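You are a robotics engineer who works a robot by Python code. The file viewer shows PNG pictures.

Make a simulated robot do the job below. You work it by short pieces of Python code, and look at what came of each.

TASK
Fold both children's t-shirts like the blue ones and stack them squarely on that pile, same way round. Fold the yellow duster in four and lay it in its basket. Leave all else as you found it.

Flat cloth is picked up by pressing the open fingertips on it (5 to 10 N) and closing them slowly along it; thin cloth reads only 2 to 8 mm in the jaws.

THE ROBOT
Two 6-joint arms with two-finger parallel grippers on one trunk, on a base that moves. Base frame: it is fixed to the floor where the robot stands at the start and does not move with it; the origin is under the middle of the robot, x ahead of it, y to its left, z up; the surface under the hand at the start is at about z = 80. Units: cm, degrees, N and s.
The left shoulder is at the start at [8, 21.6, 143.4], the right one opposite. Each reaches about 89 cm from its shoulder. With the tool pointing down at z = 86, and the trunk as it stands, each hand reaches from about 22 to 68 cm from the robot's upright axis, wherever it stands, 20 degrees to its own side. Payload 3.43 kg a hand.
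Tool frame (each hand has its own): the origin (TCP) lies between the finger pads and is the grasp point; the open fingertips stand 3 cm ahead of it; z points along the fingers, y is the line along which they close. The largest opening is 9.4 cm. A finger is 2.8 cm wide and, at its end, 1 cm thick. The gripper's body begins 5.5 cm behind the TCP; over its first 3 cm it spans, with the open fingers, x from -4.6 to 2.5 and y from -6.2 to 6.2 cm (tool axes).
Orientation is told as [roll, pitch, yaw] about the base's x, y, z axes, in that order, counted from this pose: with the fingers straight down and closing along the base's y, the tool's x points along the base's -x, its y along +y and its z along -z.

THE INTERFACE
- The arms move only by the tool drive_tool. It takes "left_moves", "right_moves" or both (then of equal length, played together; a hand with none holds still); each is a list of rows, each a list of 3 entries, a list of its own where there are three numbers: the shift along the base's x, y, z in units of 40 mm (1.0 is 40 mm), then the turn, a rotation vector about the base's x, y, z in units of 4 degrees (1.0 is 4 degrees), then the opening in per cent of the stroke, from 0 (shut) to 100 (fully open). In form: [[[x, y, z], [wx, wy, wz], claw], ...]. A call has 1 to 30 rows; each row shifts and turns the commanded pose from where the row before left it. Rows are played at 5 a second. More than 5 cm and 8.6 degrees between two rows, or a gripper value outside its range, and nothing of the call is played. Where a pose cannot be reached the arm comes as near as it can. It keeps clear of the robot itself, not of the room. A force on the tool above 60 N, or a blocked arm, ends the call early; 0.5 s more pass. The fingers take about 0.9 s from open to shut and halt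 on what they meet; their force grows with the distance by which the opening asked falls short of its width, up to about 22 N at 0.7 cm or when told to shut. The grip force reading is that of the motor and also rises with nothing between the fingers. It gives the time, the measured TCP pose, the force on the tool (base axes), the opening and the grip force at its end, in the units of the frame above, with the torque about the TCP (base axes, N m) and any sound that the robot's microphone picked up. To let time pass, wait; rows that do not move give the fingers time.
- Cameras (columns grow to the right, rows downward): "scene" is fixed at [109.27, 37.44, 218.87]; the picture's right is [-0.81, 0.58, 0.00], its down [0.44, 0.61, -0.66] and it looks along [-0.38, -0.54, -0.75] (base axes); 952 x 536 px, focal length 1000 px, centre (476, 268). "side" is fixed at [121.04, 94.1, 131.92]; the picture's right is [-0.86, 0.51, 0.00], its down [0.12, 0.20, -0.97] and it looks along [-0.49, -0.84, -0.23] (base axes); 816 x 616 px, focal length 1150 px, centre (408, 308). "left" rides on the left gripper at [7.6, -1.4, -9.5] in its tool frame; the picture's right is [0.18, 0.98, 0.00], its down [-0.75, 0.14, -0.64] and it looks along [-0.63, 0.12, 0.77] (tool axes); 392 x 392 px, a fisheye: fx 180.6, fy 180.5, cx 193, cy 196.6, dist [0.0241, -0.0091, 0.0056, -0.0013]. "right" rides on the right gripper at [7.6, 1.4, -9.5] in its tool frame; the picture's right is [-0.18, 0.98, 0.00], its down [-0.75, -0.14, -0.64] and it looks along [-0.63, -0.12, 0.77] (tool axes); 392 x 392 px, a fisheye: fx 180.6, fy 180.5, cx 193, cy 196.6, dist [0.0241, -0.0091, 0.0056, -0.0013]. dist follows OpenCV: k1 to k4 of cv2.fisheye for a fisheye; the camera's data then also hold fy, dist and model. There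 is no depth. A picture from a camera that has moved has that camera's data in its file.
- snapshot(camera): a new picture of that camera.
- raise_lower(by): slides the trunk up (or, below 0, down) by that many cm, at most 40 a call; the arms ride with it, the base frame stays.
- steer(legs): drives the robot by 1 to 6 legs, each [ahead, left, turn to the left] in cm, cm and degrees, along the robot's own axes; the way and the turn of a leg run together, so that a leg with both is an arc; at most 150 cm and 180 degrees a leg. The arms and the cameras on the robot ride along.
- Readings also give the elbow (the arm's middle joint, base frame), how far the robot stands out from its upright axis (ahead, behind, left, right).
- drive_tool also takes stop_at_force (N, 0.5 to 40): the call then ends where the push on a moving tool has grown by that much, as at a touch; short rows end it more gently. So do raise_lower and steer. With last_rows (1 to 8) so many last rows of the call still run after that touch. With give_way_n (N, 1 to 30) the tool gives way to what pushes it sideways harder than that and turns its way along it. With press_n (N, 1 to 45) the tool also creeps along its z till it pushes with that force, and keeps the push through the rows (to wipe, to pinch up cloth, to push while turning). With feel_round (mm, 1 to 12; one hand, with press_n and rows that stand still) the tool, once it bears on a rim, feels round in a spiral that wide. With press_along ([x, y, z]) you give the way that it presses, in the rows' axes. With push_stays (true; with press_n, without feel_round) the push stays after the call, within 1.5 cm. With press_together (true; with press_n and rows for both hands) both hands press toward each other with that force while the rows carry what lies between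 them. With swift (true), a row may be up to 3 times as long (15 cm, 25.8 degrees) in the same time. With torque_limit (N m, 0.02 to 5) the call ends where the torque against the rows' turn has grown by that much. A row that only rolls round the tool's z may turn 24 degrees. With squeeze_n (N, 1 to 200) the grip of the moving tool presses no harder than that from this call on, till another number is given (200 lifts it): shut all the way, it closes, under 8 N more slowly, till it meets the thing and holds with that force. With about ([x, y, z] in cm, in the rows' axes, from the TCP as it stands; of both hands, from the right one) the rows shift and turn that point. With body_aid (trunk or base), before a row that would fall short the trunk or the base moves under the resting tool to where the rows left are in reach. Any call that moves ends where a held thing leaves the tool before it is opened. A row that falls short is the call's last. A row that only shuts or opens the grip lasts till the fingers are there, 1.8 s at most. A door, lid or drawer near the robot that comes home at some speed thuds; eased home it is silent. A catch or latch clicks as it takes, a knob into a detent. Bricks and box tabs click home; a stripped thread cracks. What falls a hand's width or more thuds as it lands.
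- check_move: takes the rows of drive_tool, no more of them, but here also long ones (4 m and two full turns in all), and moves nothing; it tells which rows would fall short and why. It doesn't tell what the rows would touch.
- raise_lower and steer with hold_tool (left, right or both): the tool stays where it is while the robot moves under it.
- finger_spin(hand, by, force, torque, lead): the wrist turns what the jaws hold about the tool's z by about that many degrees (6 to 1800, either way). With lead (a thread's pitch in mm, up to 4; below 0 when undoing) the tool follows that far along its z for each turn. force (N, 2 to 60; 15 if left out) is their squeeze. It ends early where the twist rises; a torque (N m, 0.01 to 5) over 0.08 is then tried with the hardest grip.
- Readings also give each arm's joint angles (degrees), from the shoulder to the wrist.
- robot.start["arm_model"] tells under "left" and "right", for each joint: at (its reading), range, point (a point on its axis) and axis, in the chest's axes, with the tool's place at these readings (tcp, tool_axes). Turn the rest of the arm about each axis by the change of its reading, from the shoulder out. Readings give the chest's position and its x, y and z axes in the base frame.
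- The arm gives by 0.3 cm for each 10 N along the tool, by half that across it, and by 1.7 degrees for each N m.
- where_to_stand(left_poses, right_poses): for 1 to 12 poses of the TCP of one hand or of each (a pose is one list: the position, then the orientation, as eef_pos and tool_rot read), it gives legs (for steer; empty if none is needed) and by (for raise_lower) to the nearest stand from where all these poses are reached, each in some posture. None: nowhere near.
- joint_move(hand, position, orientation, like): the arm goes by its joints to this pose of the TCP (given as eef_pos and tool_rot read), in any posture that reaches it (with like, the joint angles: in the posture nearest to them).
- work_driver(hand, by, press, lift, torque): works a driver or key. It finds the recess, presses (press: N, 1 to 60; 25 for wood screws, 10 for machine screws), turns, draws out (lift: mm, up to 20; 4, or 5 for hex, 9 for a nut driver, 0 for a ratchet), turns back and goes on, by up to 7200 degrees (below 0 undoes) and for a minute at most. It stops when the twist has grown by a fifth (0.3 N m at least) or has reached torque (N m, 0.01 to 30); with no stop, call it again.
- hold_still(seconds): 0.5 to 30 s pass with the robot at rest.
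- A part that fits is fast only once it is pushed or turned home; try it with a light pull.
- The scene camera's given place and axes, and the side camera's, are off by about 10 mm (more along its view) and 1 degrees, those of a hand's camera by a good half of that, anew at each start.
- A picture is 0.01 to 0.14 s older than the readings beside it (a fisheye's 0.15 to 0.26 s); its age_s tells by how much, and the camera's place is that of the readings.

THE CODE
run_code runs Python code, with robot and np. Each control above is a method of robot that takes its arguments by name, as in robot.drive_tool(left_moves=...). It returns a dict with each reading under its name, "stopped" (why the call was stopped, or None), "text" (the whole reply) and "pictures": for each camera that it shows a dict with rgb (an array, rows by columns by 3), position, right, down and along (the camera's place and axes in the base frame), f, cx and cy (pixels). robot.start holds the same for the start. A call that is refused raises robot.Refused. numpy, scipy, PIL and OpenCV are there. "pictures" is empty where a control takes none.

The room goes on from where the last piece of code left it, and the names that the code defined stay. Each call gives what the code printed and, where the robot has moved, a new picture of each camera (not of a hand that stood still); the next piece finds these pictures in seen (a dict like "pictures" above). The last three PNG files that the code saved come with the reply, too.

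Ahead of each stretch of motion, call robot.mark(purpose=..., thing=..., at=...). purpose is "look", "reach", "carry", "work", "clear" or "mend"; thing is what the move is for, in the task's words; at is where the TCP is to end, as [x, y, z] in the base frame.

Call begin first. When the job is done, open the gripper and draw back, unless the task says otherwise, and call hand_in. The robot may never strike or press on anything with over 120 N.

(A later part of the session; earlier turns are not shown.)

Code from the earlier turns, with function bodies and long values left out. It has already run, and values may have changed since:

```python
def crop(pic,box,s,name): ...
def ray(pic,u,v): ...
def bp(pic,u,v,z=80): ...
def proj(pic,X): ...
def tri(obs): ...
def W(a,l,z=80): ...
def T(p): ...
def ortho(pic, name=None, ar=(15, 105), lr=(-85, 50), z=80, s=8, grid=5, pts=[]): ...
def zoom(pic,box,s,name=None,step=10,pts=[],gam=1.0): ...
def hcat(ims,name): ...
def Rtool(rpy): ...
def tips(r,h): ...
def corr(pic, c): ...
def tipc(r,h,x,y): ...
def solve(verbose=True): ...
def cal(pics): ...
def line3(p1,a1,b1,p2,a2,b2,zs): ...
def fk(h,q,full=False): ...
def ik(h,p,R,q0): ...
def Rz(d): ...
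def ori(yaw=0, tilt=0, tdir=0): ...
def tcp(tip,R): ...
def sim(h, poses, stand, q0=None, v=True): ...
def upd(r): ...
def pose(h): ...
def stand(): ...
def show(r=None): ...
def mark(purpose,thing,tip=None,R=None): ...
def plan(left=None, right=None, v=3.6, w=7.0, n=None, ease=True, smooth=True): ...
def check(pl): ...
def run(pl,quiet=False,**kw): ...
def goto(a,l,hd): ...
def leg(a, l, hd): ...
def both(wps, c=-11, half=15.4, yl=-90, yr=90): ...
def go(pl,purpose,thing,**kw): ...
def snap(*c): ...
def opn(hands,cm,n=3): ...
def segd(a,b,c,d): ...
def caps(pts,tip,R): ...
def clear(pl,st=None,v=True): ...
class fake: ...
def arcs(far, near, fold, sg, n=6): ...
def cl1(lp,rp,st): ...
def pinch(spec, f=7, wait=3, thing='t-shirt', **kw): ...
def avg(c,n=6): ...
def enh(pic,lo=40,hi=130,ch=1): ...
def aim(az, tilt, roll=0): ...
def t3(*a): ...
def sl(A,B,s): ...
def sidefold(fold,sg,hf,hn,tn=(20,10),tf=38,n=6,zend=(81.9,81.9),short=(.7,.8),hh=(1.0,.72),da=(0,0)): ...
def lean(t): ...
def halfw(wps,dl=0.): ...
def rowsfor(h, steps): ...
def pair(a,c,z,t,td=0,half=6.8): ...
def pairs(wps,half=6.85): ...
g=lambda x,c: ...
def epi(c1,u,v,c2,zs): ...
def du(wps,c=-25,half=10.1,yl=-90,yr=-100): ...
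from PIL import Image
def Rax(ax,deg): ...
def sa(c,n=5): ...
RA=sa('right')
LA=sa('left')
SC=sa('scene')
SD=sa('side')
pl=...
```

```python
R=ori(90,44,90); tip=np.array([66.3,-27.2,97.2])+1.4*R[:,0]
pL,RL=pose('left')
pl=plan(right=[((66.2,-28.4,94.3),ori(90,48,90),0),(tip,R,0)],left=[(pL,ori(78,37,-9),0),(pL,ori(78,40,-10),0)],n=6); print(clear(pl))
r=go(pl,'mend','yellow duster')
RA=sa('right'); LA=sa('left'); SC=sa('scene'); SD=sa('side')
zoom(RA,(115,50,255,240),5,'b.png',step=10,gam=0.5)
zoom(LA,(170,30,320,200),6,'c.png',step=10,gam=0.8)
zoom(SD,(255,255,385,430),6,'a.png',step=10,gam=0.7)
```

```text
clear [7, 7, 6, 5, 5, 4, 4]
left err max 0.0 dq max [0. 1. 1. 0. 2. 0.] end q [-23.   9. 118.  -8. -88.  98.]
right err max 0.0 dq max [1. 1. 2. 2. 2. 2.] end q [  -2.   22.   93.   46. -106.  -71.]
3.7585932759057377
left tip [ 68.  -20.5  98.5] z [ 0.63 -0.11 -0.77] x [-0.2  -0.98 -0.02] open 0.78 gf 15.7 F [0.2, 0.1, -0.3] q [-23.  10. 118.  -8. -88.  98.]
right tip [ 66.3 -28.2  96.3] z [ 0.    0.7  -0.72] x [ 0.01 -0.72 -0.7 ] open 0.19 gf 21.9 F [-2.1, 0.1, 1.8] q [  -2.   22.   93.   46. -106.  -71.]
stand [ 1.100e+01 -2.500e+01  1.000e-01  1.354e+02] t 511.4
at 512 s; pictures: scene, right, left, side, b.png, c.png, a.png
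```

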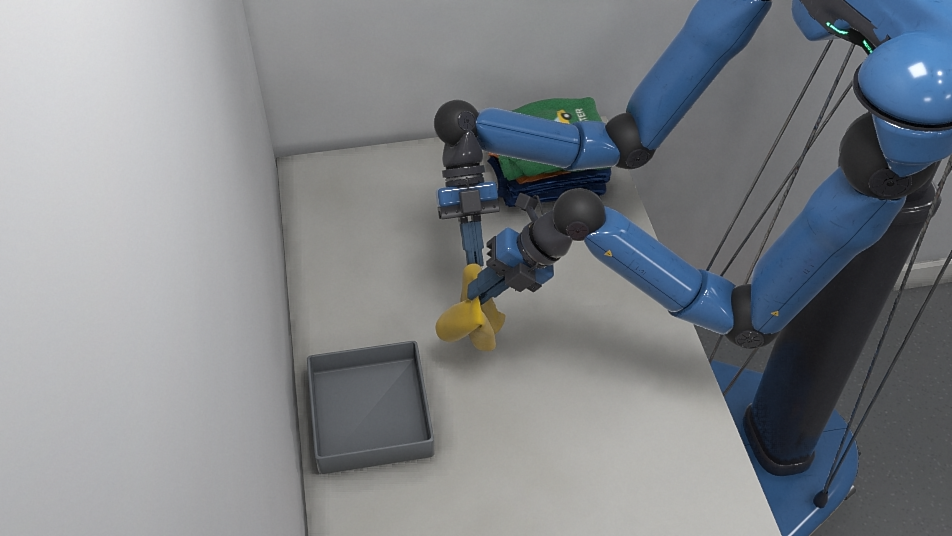

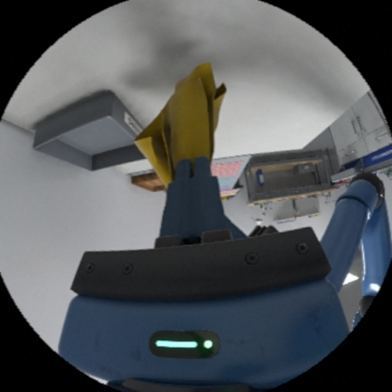

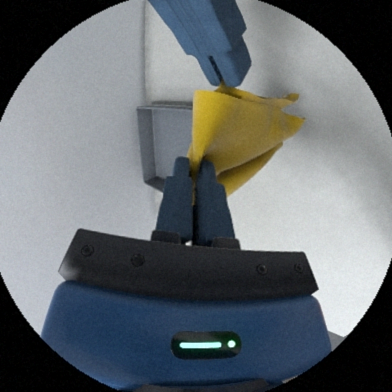

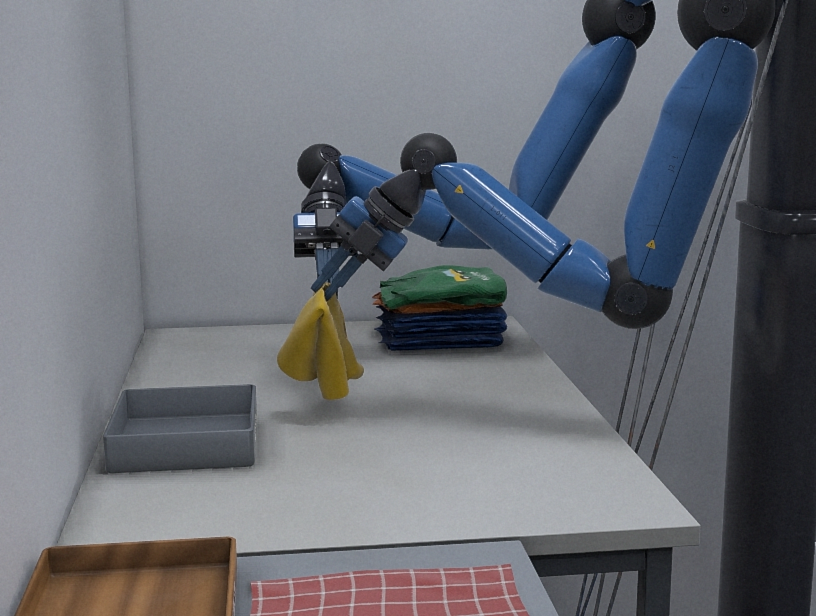

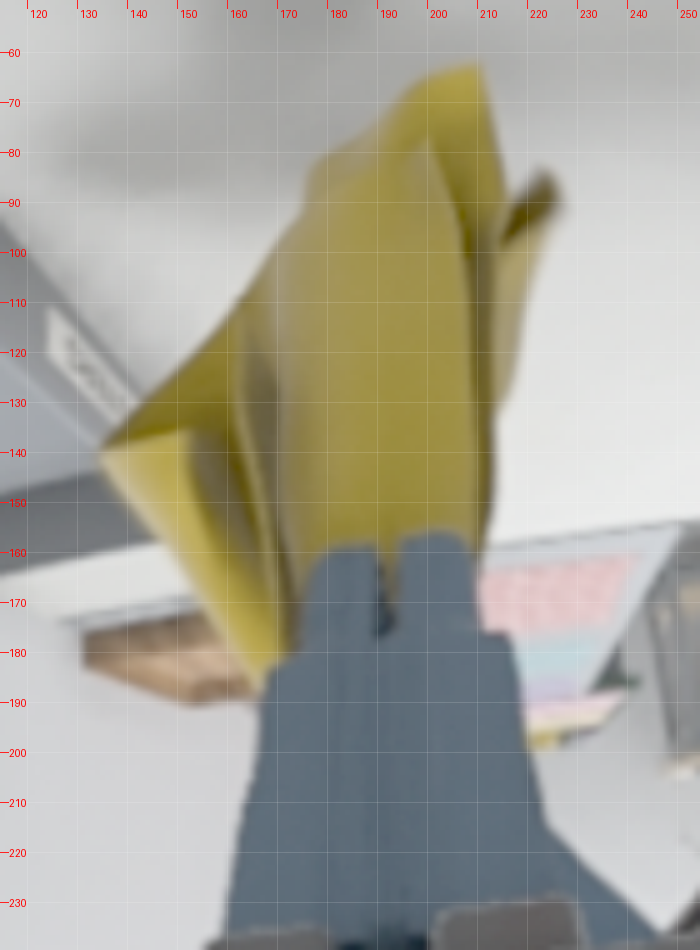

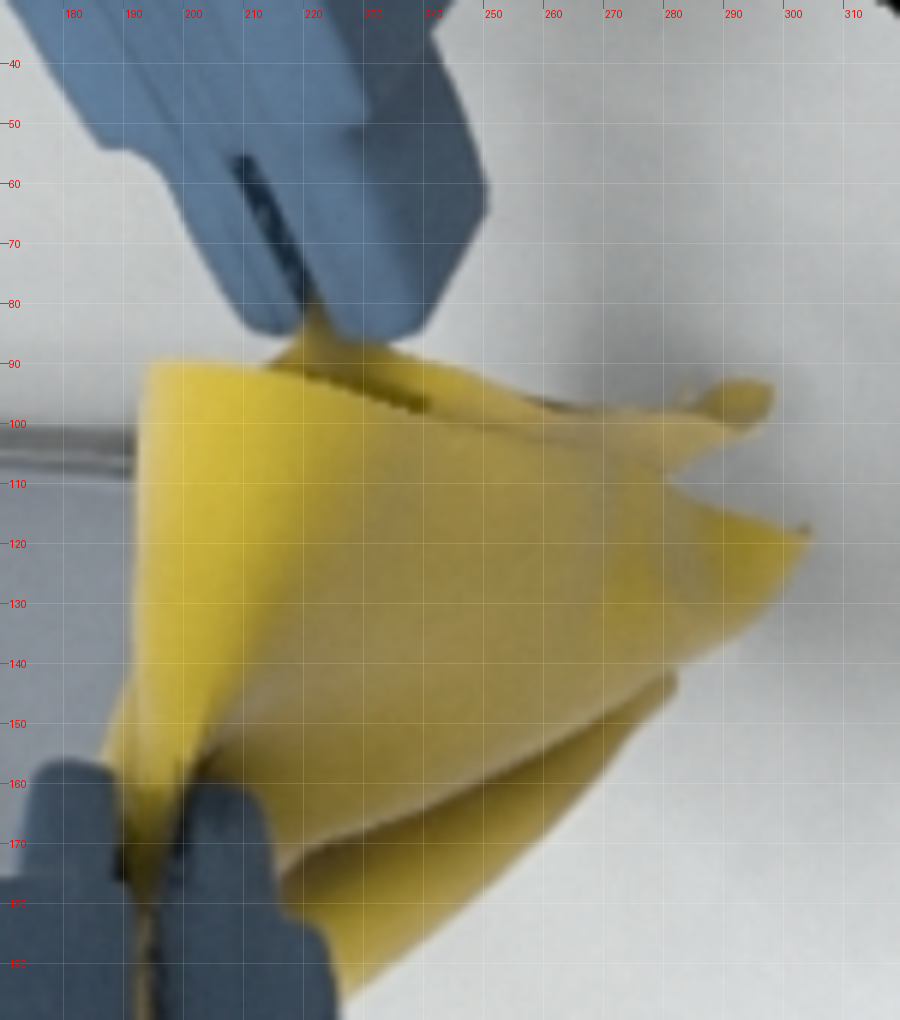

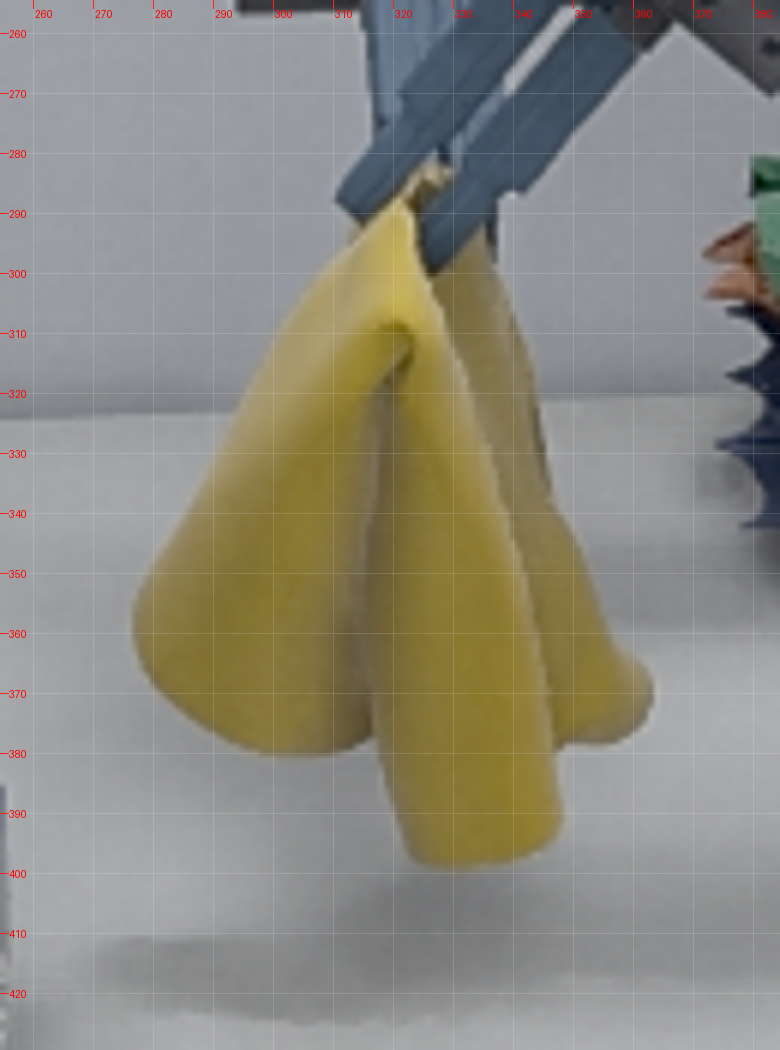

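```python
pL,RL=pose('left'); pR,RR=pose('right')
dL=[(-2.0,0,-3.0),(-5.5,-0.3,-5.2),(-10.5,-0.8,-6.8),(-14.5,-1.3,-8.8)]
dR=[(-2.0,0,-3.0),(-5.5,-0.3,-5.2),(-10.3,-0.8,-6.6),(-14.0,-1.3,-8.4)]
pl=plan(left=[(pL+d,RL,0) for d in dL],right=[(pR+d,RR,0) for d in dR],v=1.8)
print(check(pl)); print(clear(pl))
pl_all=plan(left=[(pL+d,RL,0) for d in dL+[(-22,-2,-16.5)]],right=[(pR+d,RR,0) for d in dR+[(-21,-2,-14.6)]],v=3)
print(check(pl_all)); print(clear(pl_all))
```

```text
12 rows: every row is in reach
None
clear [4, 4, 4, 4, 4, 4, 4, 4, 4, 4, 4, 4, 4]
left err max 0.0 dq max [2. 2. 2. 1. 2. 2.] end q [-39. -15. 126. -18. -76. 115.]
right err max 0.0 dq max [0. 3. 2. 0. 1. 1.] end q [  -1.   -3.  110.   45. -101.  -78.]
3.7673991505494397
11 rows: every row is in reach
None
clear [4, 4, 4, 4, 4, 4, 4, 4, 4, 4, 4, 4]
left err max 0.0 dq max [4. 4. 2. 3. 3. 6.] end q [-53. -24. 119. -28. -67. 136.]
right err max 0.0 dq max [0. 4. 4. 0. 2. 3.] end q [  0. -15. 110.  44. -93. -87.]
3.7686520526784024
at 512 s; pictures: scene, side
```

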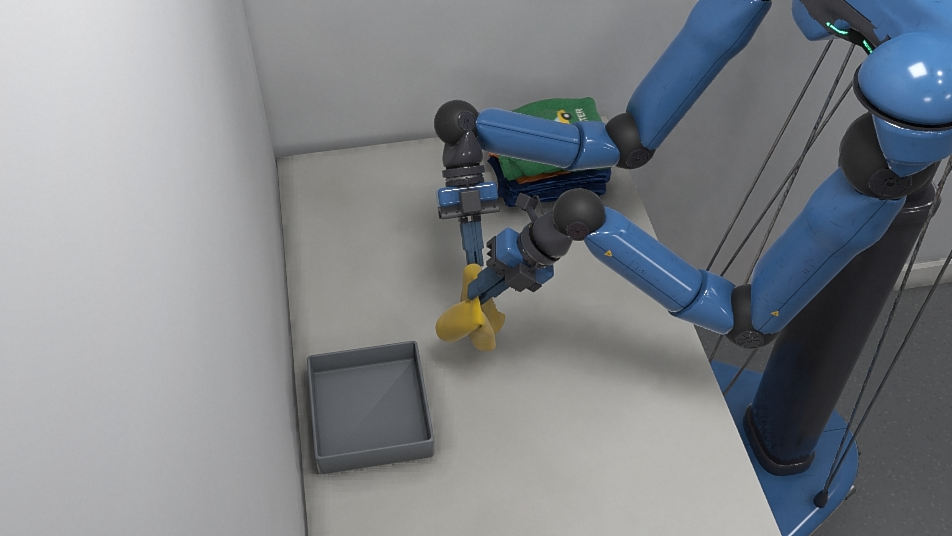

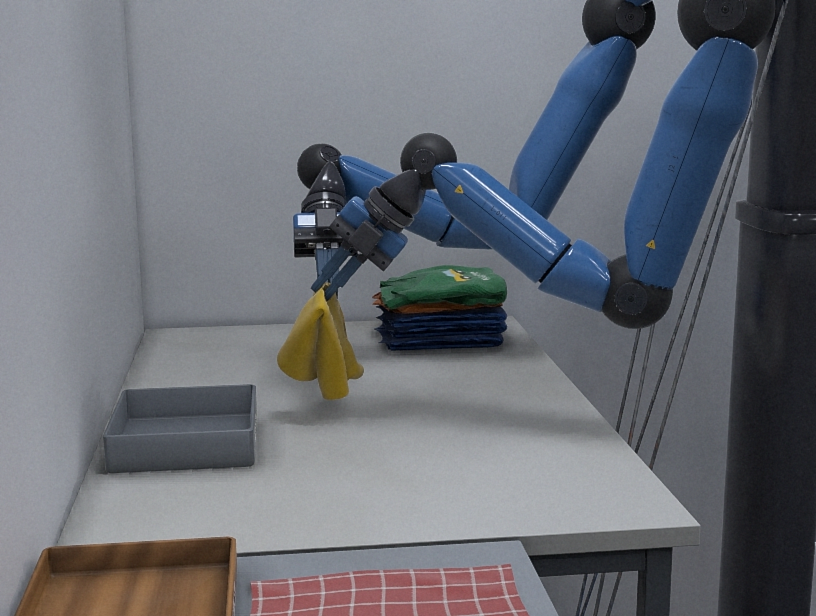

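```python
pL0,pR0=pL.copy(),pR.copy()
r=go(pl,'mend','yellow duster')
RA=sa('right'); LA=sa('left'); SC=sa('scene'); SD=sa('side')
zoom(SC,(460,230,600,370),6,'b.png',step=10,gam=0.8)
zoom(LA,(120,30,320,230),5,'c.png',step=10,gam=0.8)
zoom(SD,(320,310,470,440),6,'a.png',step=10,gam=0.7)
```

```text
left tip [ 53.5 -21.7  89.8] z [ 0.63 -0.11 -0.77] x [-0.2  -0.98 -0.02] open 0.78 gf 15.5 F [0.7, 0.2, 0.4] q [-39. -15. 127. -18. -76. 115.]
right tip [ 52.3 -29.5  87.9] z [ 0.    0.7  -0.72] x [ 0.01 -0.72 -0.7 ] open 0.19 gf 22.0 F [-1.6, 0.2, 2.3] q [  -1.   -3.  110.   45. -101.  -78.]
stand [ 1.100e+01 -2.500e+01  1.000e-01  1.354e+02] t 514.8
at 515 s; pictures: scene, right, left, side, b.png, c.png, a.png
```

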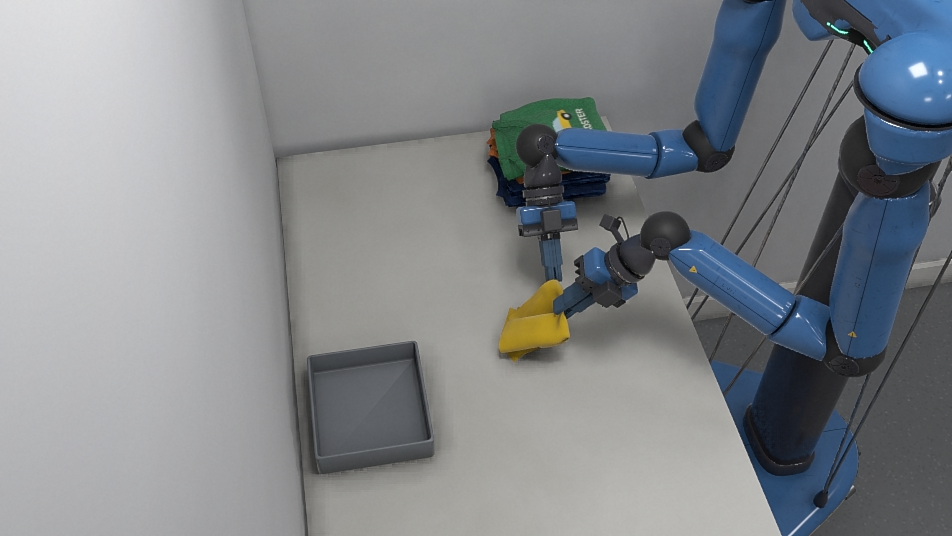

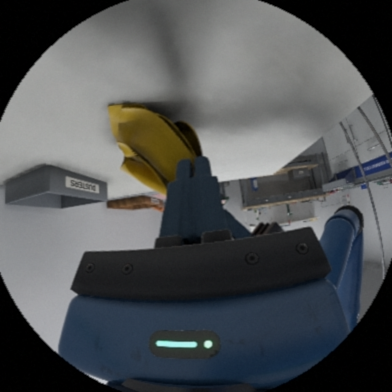

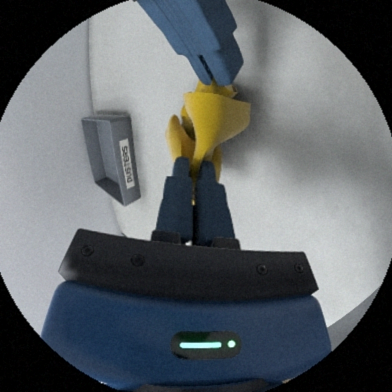

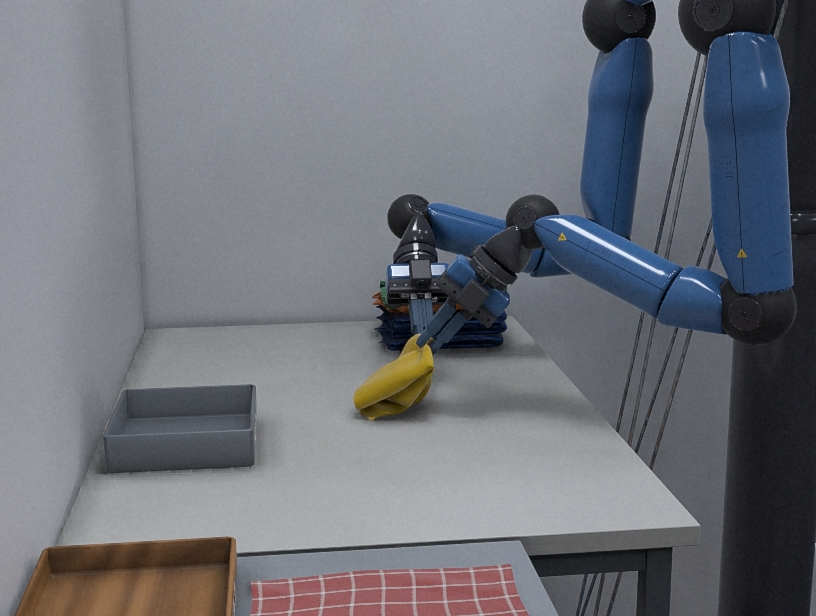

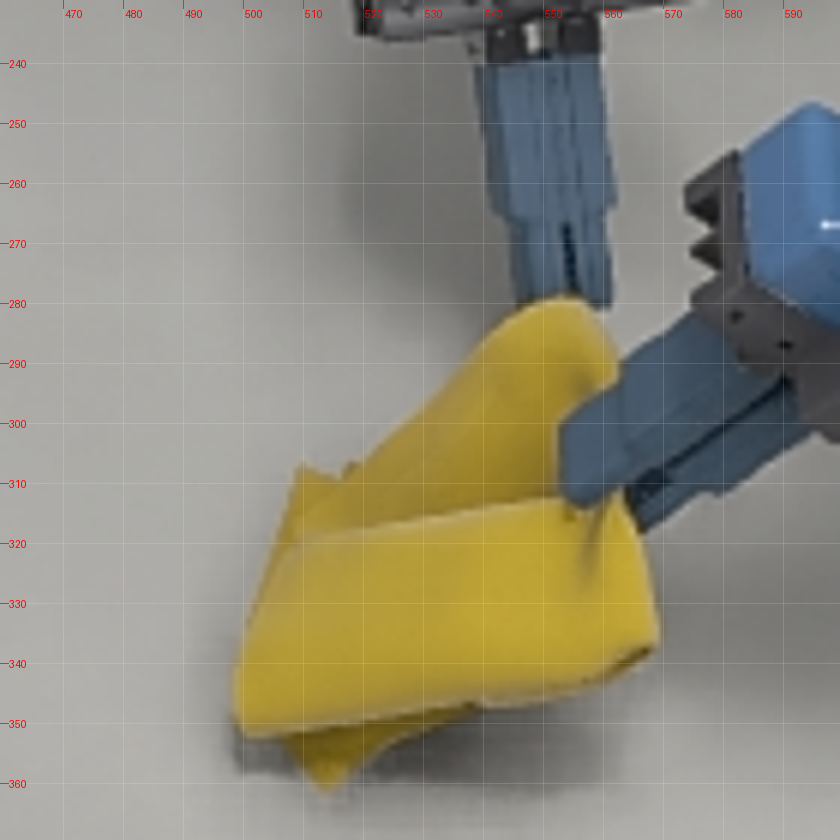

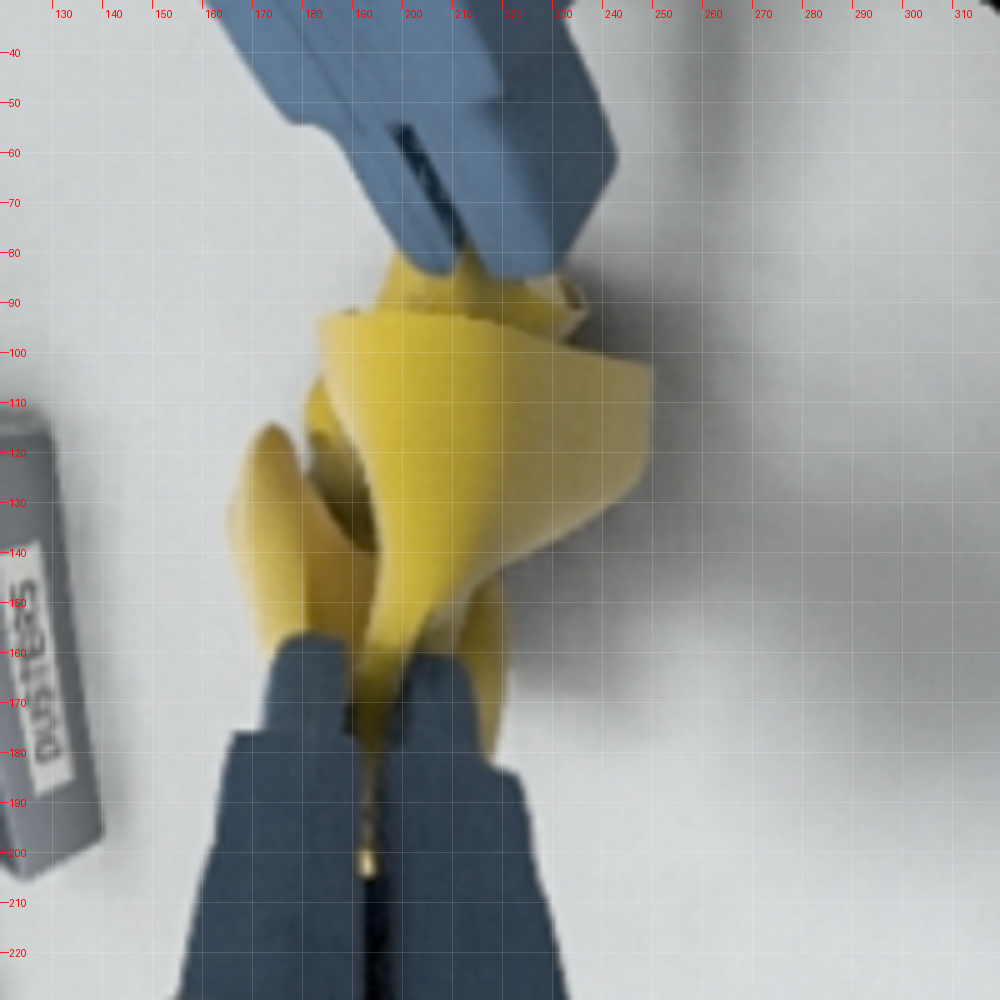

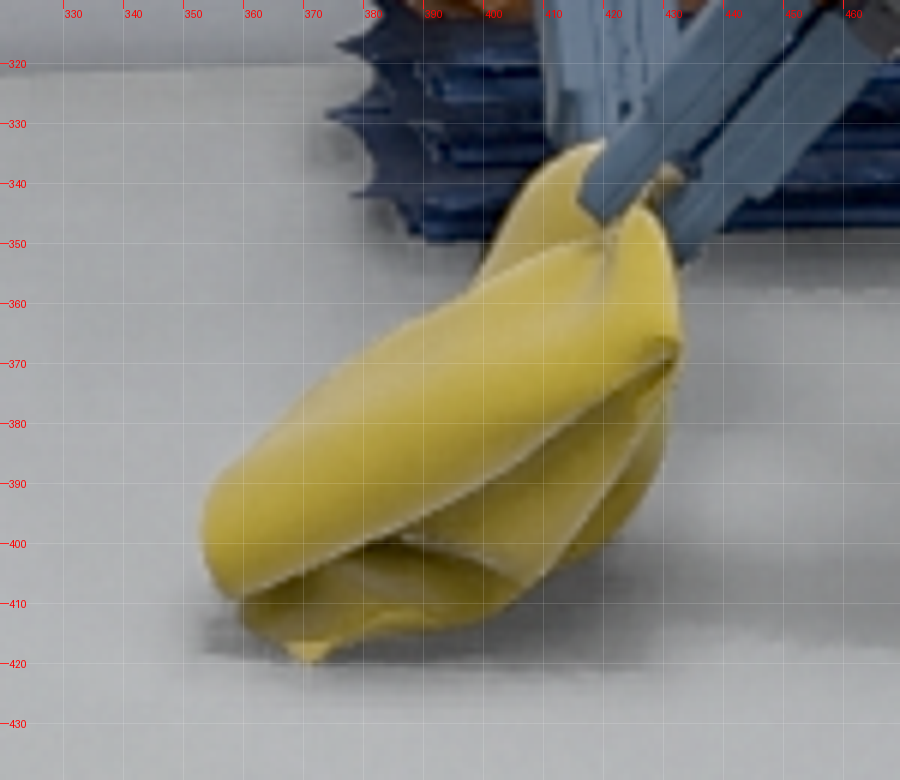

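```python
pL,RL=pose('left'); pR,RR=pose('right')
dL=[(-3.0,-1.5,-3.5),(-5.5,-2.6,-6.5),(-6.5,-3.0,-7.7)]
dR=[(-2.9,-1.5,-3.1),(-5.2,-2.6,-5.5),(-6.1,-3.0,-6.2)]
pl=plan(left=[(pL+d,ori(78,t_,-10),0) for d,t_ in zip(dL,(39,37,36))],right=[(pR+d,RR,0) for d in dR],v=1.6)
print(check(pl)); print(clear(pl))
r=go(pl,'mend','yellow duster')
RA=sa('right'); LA=sa('left'); SC=sa('scene'); SD=sa('side')
zoom(SC,(490,230,630,370),6,'b.png',step=10,gam=0.8)
zoom(LA,(100,30,300,230),5,'c.png',step=10,gam=0.8)
zoom(SD,(340,310,500,440),6,'a.png',step=10,gam=0.7)
```

```text
9 rows: every row is in reach
None
clear [4, 4, 4, 4, 4, 4, 4, 4, 4, 3]
left err max 0.0 dq max [2. 1. 1. 1. 1. 3.] end q [-53. -19. 117. -25. -72. 133.]
right err max 0.0 dq max [1. 1. 0. 0. 1. 2.] end q [  5. -13. 109.  44. -97. -90.]
3.4628132346112563
left tip [ 47.  -24.7  82. ] z [ 0.58 -0.1  -0.81] x [-0.2  -0.98 -0.02] open 0.78 gf 15.8 F [1.4, 0.2, 2.2] q [-53. -19. 117. -25. -72. 133.]
right tip [ 46.2 -32.5  81.7] z [ 0.    0.7  -0.72] x [ 0.01 -0.72 -0.7 ] open 0.19 gf 21.9 F [-1.8, -0.2, 3.9] q [  5. -13. 109.  44. -97. -90.]
stand [ 1.100e+01 -2.500e+01  1.000e-01  1.354e+02] t 517.0
at 517 s; pictures: scene, right, left, side, b.png, c.png, a.png
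```

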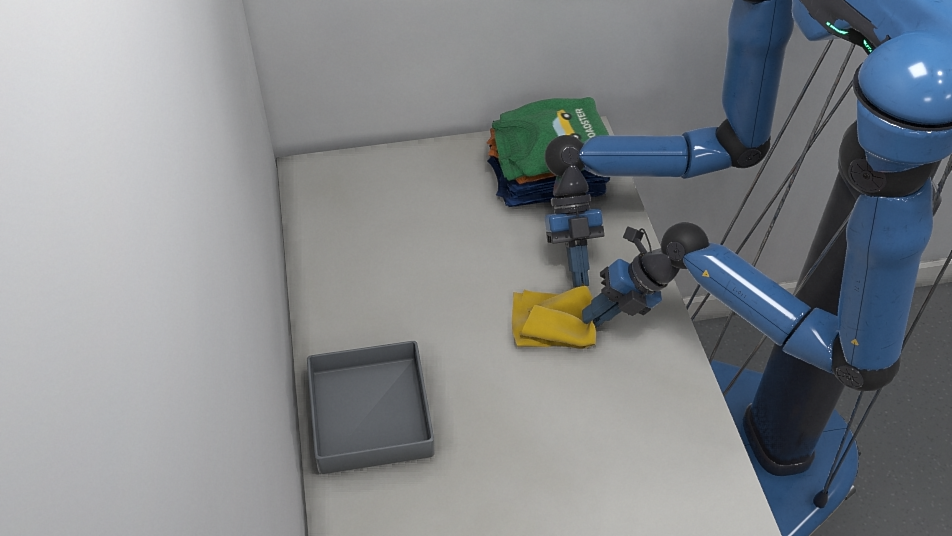

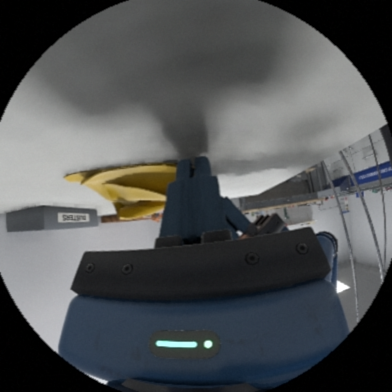

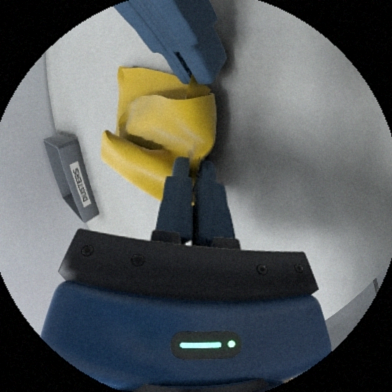

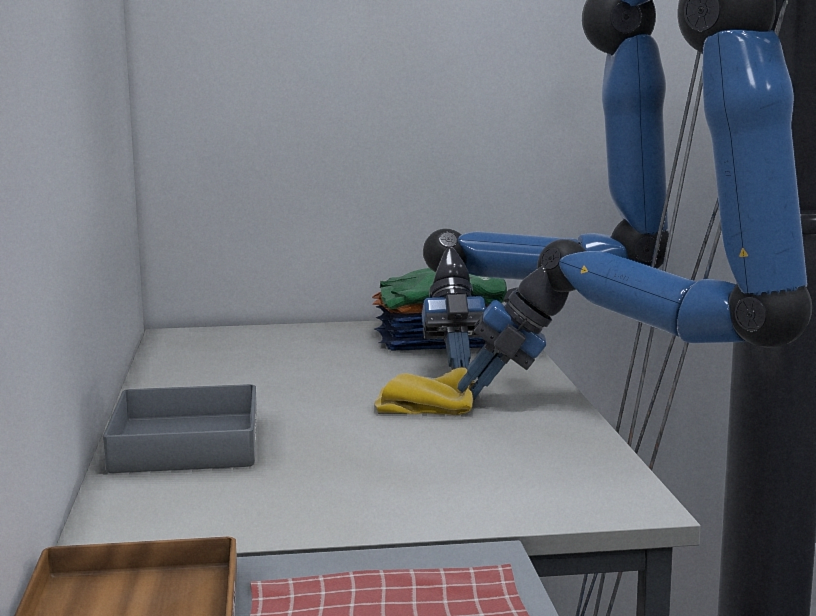

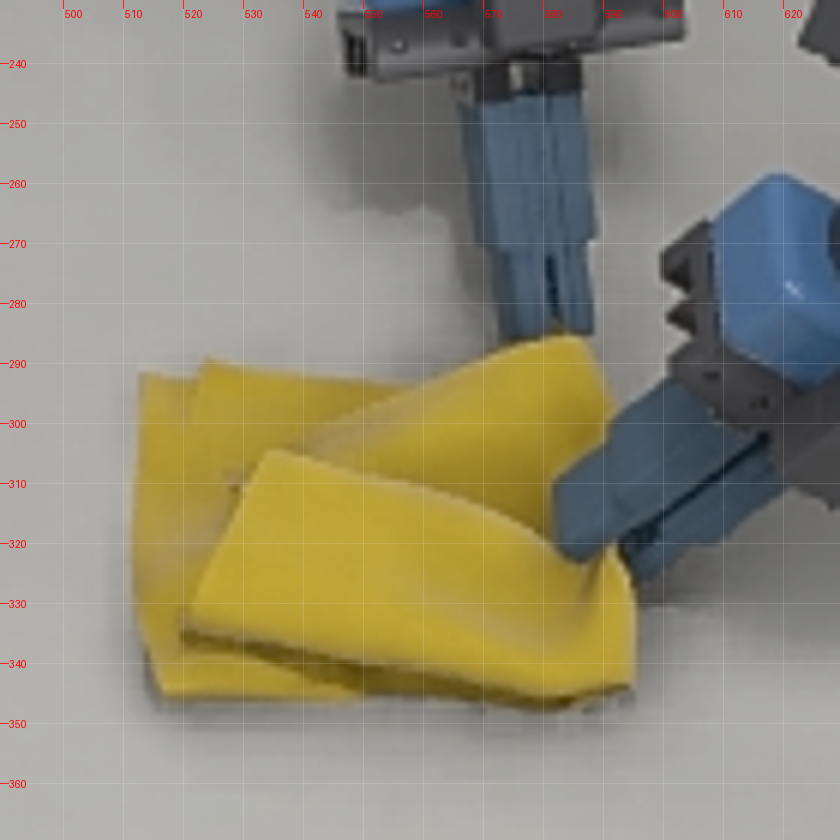

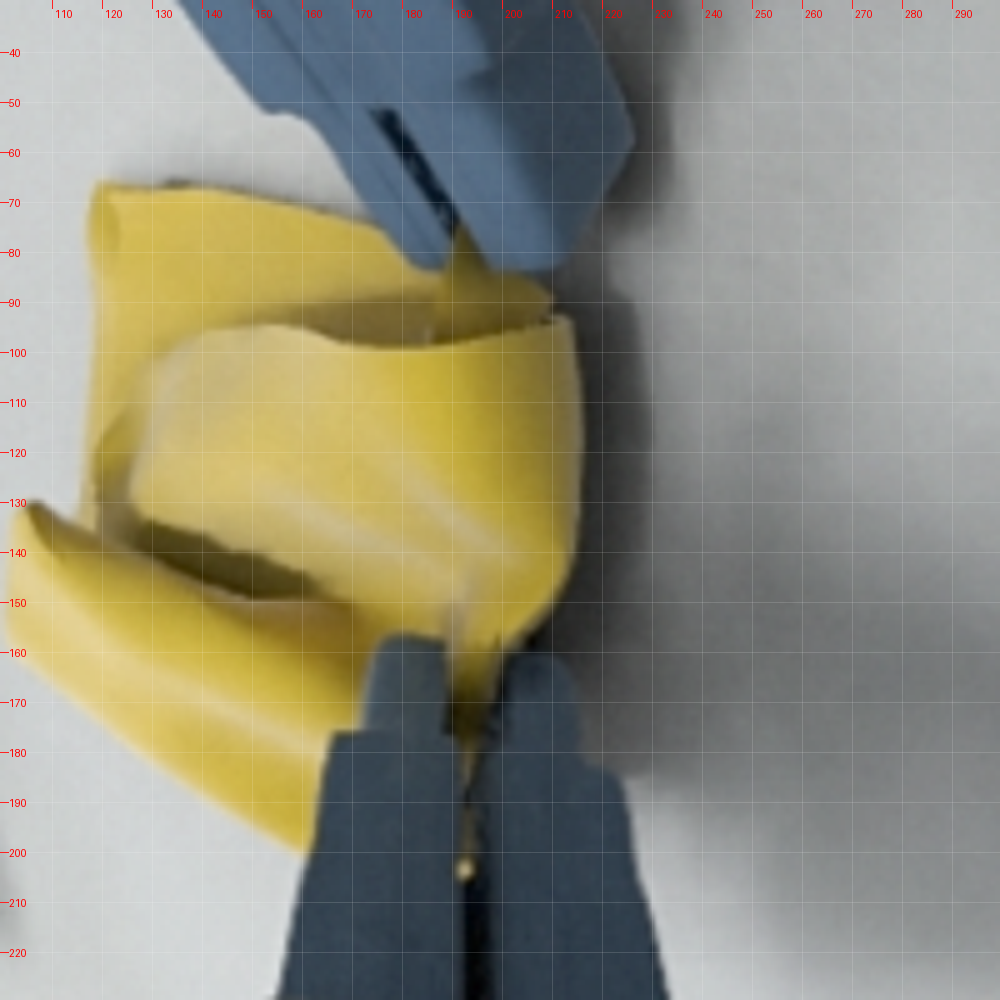

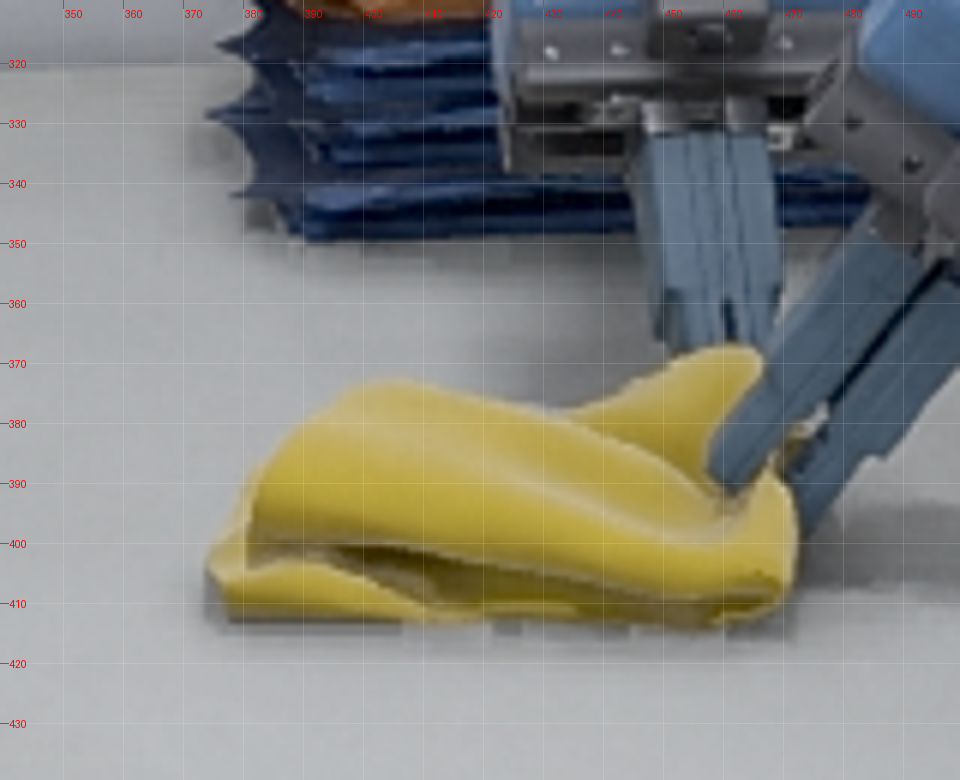

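```python
pL,RL=pose('left'); pR,RR=pose('right')
pl=plan(left=[(pL+[0,0,0.3],RL,2.6)],right=[(pR+[0,0,0.1],RR,1.4)],n=3)
r=go(pl,'clear','yellow duster',quiet=True)
pl=plan(left=[(pL+[-2.0,0.3,2.2],RL,2.8),(pL+[-3.0,4,6],ori(60,27,-10),3.2),(pL+[-1,12,9],ori(25,18,-10),3.8)],
        right=[(pR+[0,-2.0,1.5],RR,1.8),(pR+[0,-4.5,5],ori(80,34,75),2.4),(pR+[1,-8,9],ori(60,24,40),3.2)],v=2.6)
print(check(pl)); print(clear(pl))
r=go(pl,'clear','yellow duster')
RA=sa('right'); LA=sa('left'); SC=sa('scene'); SD=sa('side')
ortho(SC,'a.png',z=81,ar=(38,68),lr=(-40,-10),s=28,grid=2)
Image.fromarray(RA['rgb']).resize((980,980),Image.LANCZOS).save('b.png')
Image.fromarray(LA['rgb']).resize((980,980),Image.LANCZOS).save('c.png')
```

```text
11 rows: every row is in reach
None
clear [4, 5, 7, 8, 9, 10, 12, 14, 16, 17, 18, 19]
left err max 0.0 dq max [ 5.  1.  4.  4.  4. 11.] end q [ -22.  -18.  139.   -4. -104.   46.]
right err max 0.0 dq max [2. 2. 5. 4. 3. 4.] end q [   1.  -20.  139.   16. -100.  -55.]
3.5586286883657765
left tip [ 45.9 -12.7  90.9] z [ 0.3  -0.05 -0.95] x [-0.87 -0.43 -0.25] open 3.69 gf 0.0 F [0.8, -1.5, -0.8] q [ -22.  -17.  139.   -4. -105.   46.]
right tip [ 47.2 -40.5  90.7] z [ 0.31  0.26 -0.91] x [-0.44 -0.81 -0.38] open 3.13 gf 0.0 F [-2.4, 0.1, 1.0] q [   0.  -20.  139.   15. -100.  -55.]
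stand [ 1.100e+01 -2.500e+01  1.000e-01  1.354e+02] t 520.9
at 521 s; pictures: scene, right, left, side, a.png, b.png, c.png
```

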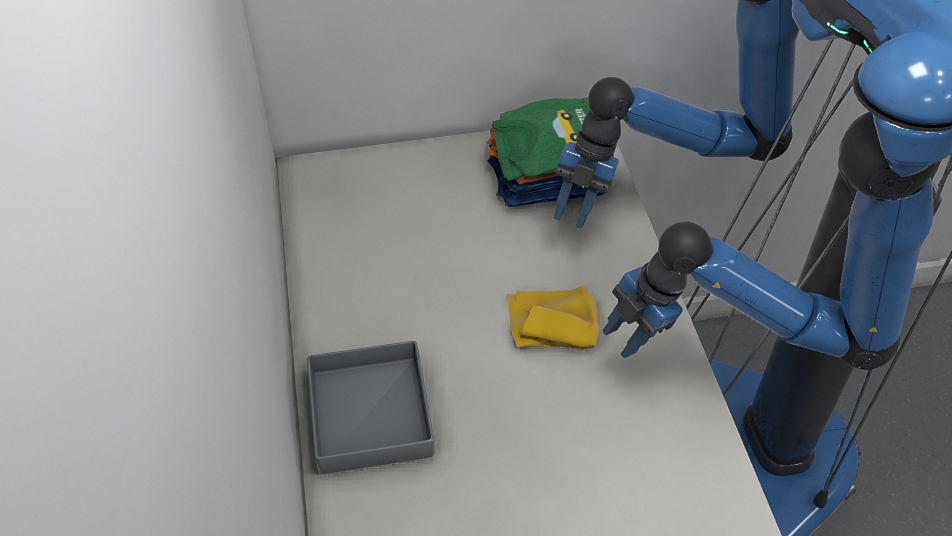

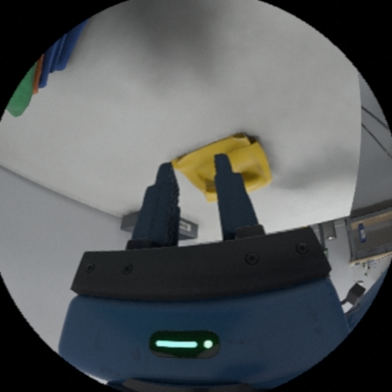

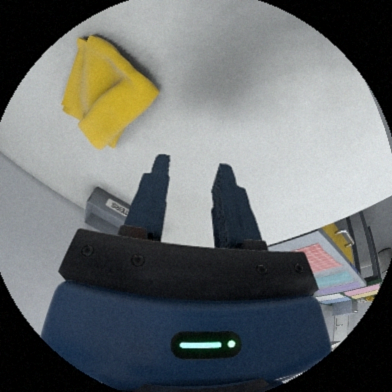

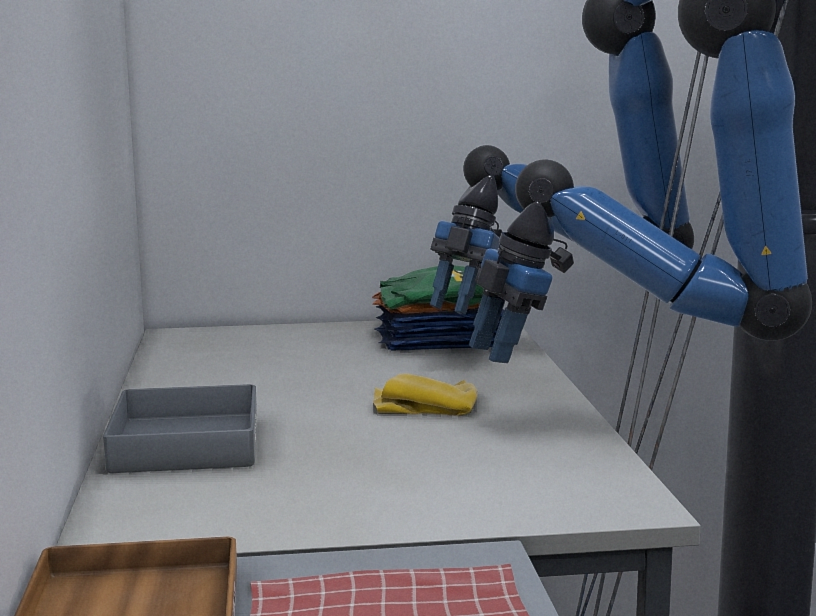

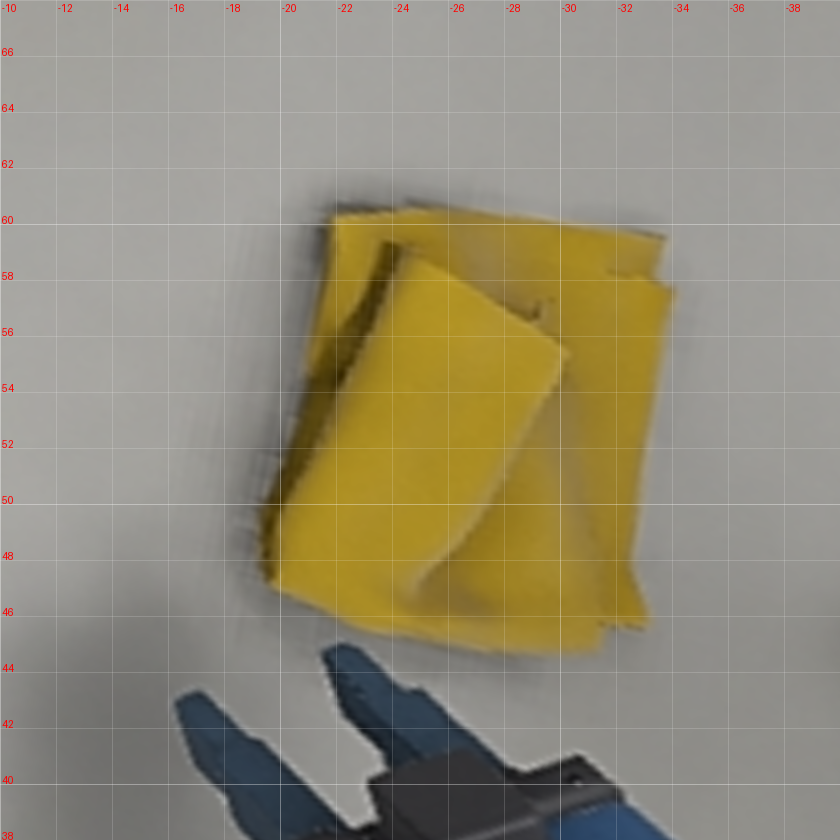

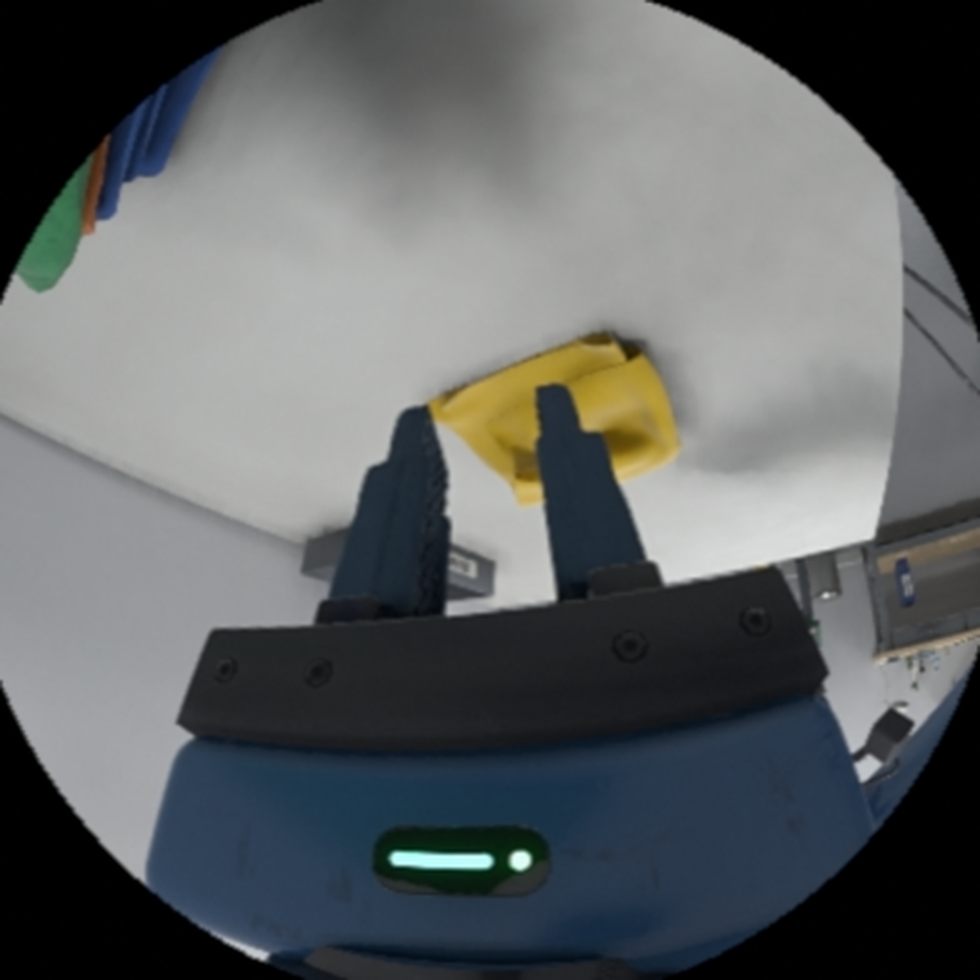

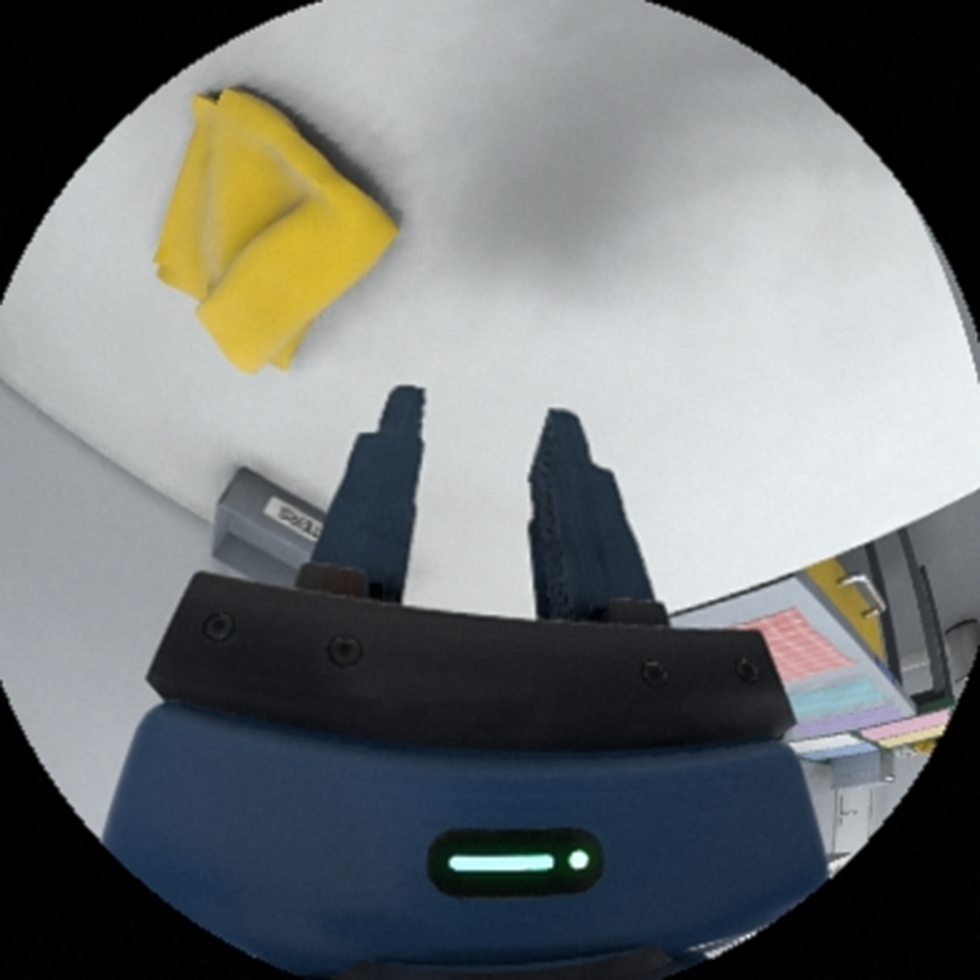

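```python
Rc=ori(84,2,174)
pl=plan(right=[((54,-37,88.5),ori(74,12,40),3.0),((59.3,-33.3,83.2),Rc,2.8)])
print(check(pl)); print(clear(pl))
r=go(pl,'mend','yellow duster')
RA=sa('right'); SC=sa('scene')
ortho(RA,'a.png',z=80.3,ar=(50,66),lr=(-40,-22),s=50,grid=1)
Image.fromarray(RA['rgb']).resize((980,980),Image.LANCZOS).save('b.png')
```

```text
7 rows: every row is in reach
None
clear [19, 18, 17, 15, 14, 14, 14, 14]
left err max 0.0 dq max [0. 0. 0. 0. 0. 0.] end q [ -22.  -17.  139.   -4. -105.   46.]
right err max 0.0 dq max [ 4.  6. 10.  3.  3.  2.] end q [ -18.   13.   94.    1. -109.  -66.]
14.070447432202641
left tip [ 46.  -12.7  90.9] z [ 0.3  -0.05 -0.95] x [-0.87 -0.43 -0.25] open 3.69 gf 0.0 F [1.0, 0.2, -0.2] q [ -22.  -17.  139.   -4. -104.   46.]
right tip [ 59.3 -33.3  83.2] z [-0.04  0.01 -1.  ] x [-0.1  -0.99 -0.  ] open 2.82 gf 0.2 F [-2.0, 0.4, 1.0] q [ -17.   13.   94.    1. -109.  -66.]
stand [ 1.100e+01 -2.500e+01  1.000e-01  1.354e+02] t 522.7
at 523 s; pictures: scene, right, side, a.png, b.png
```

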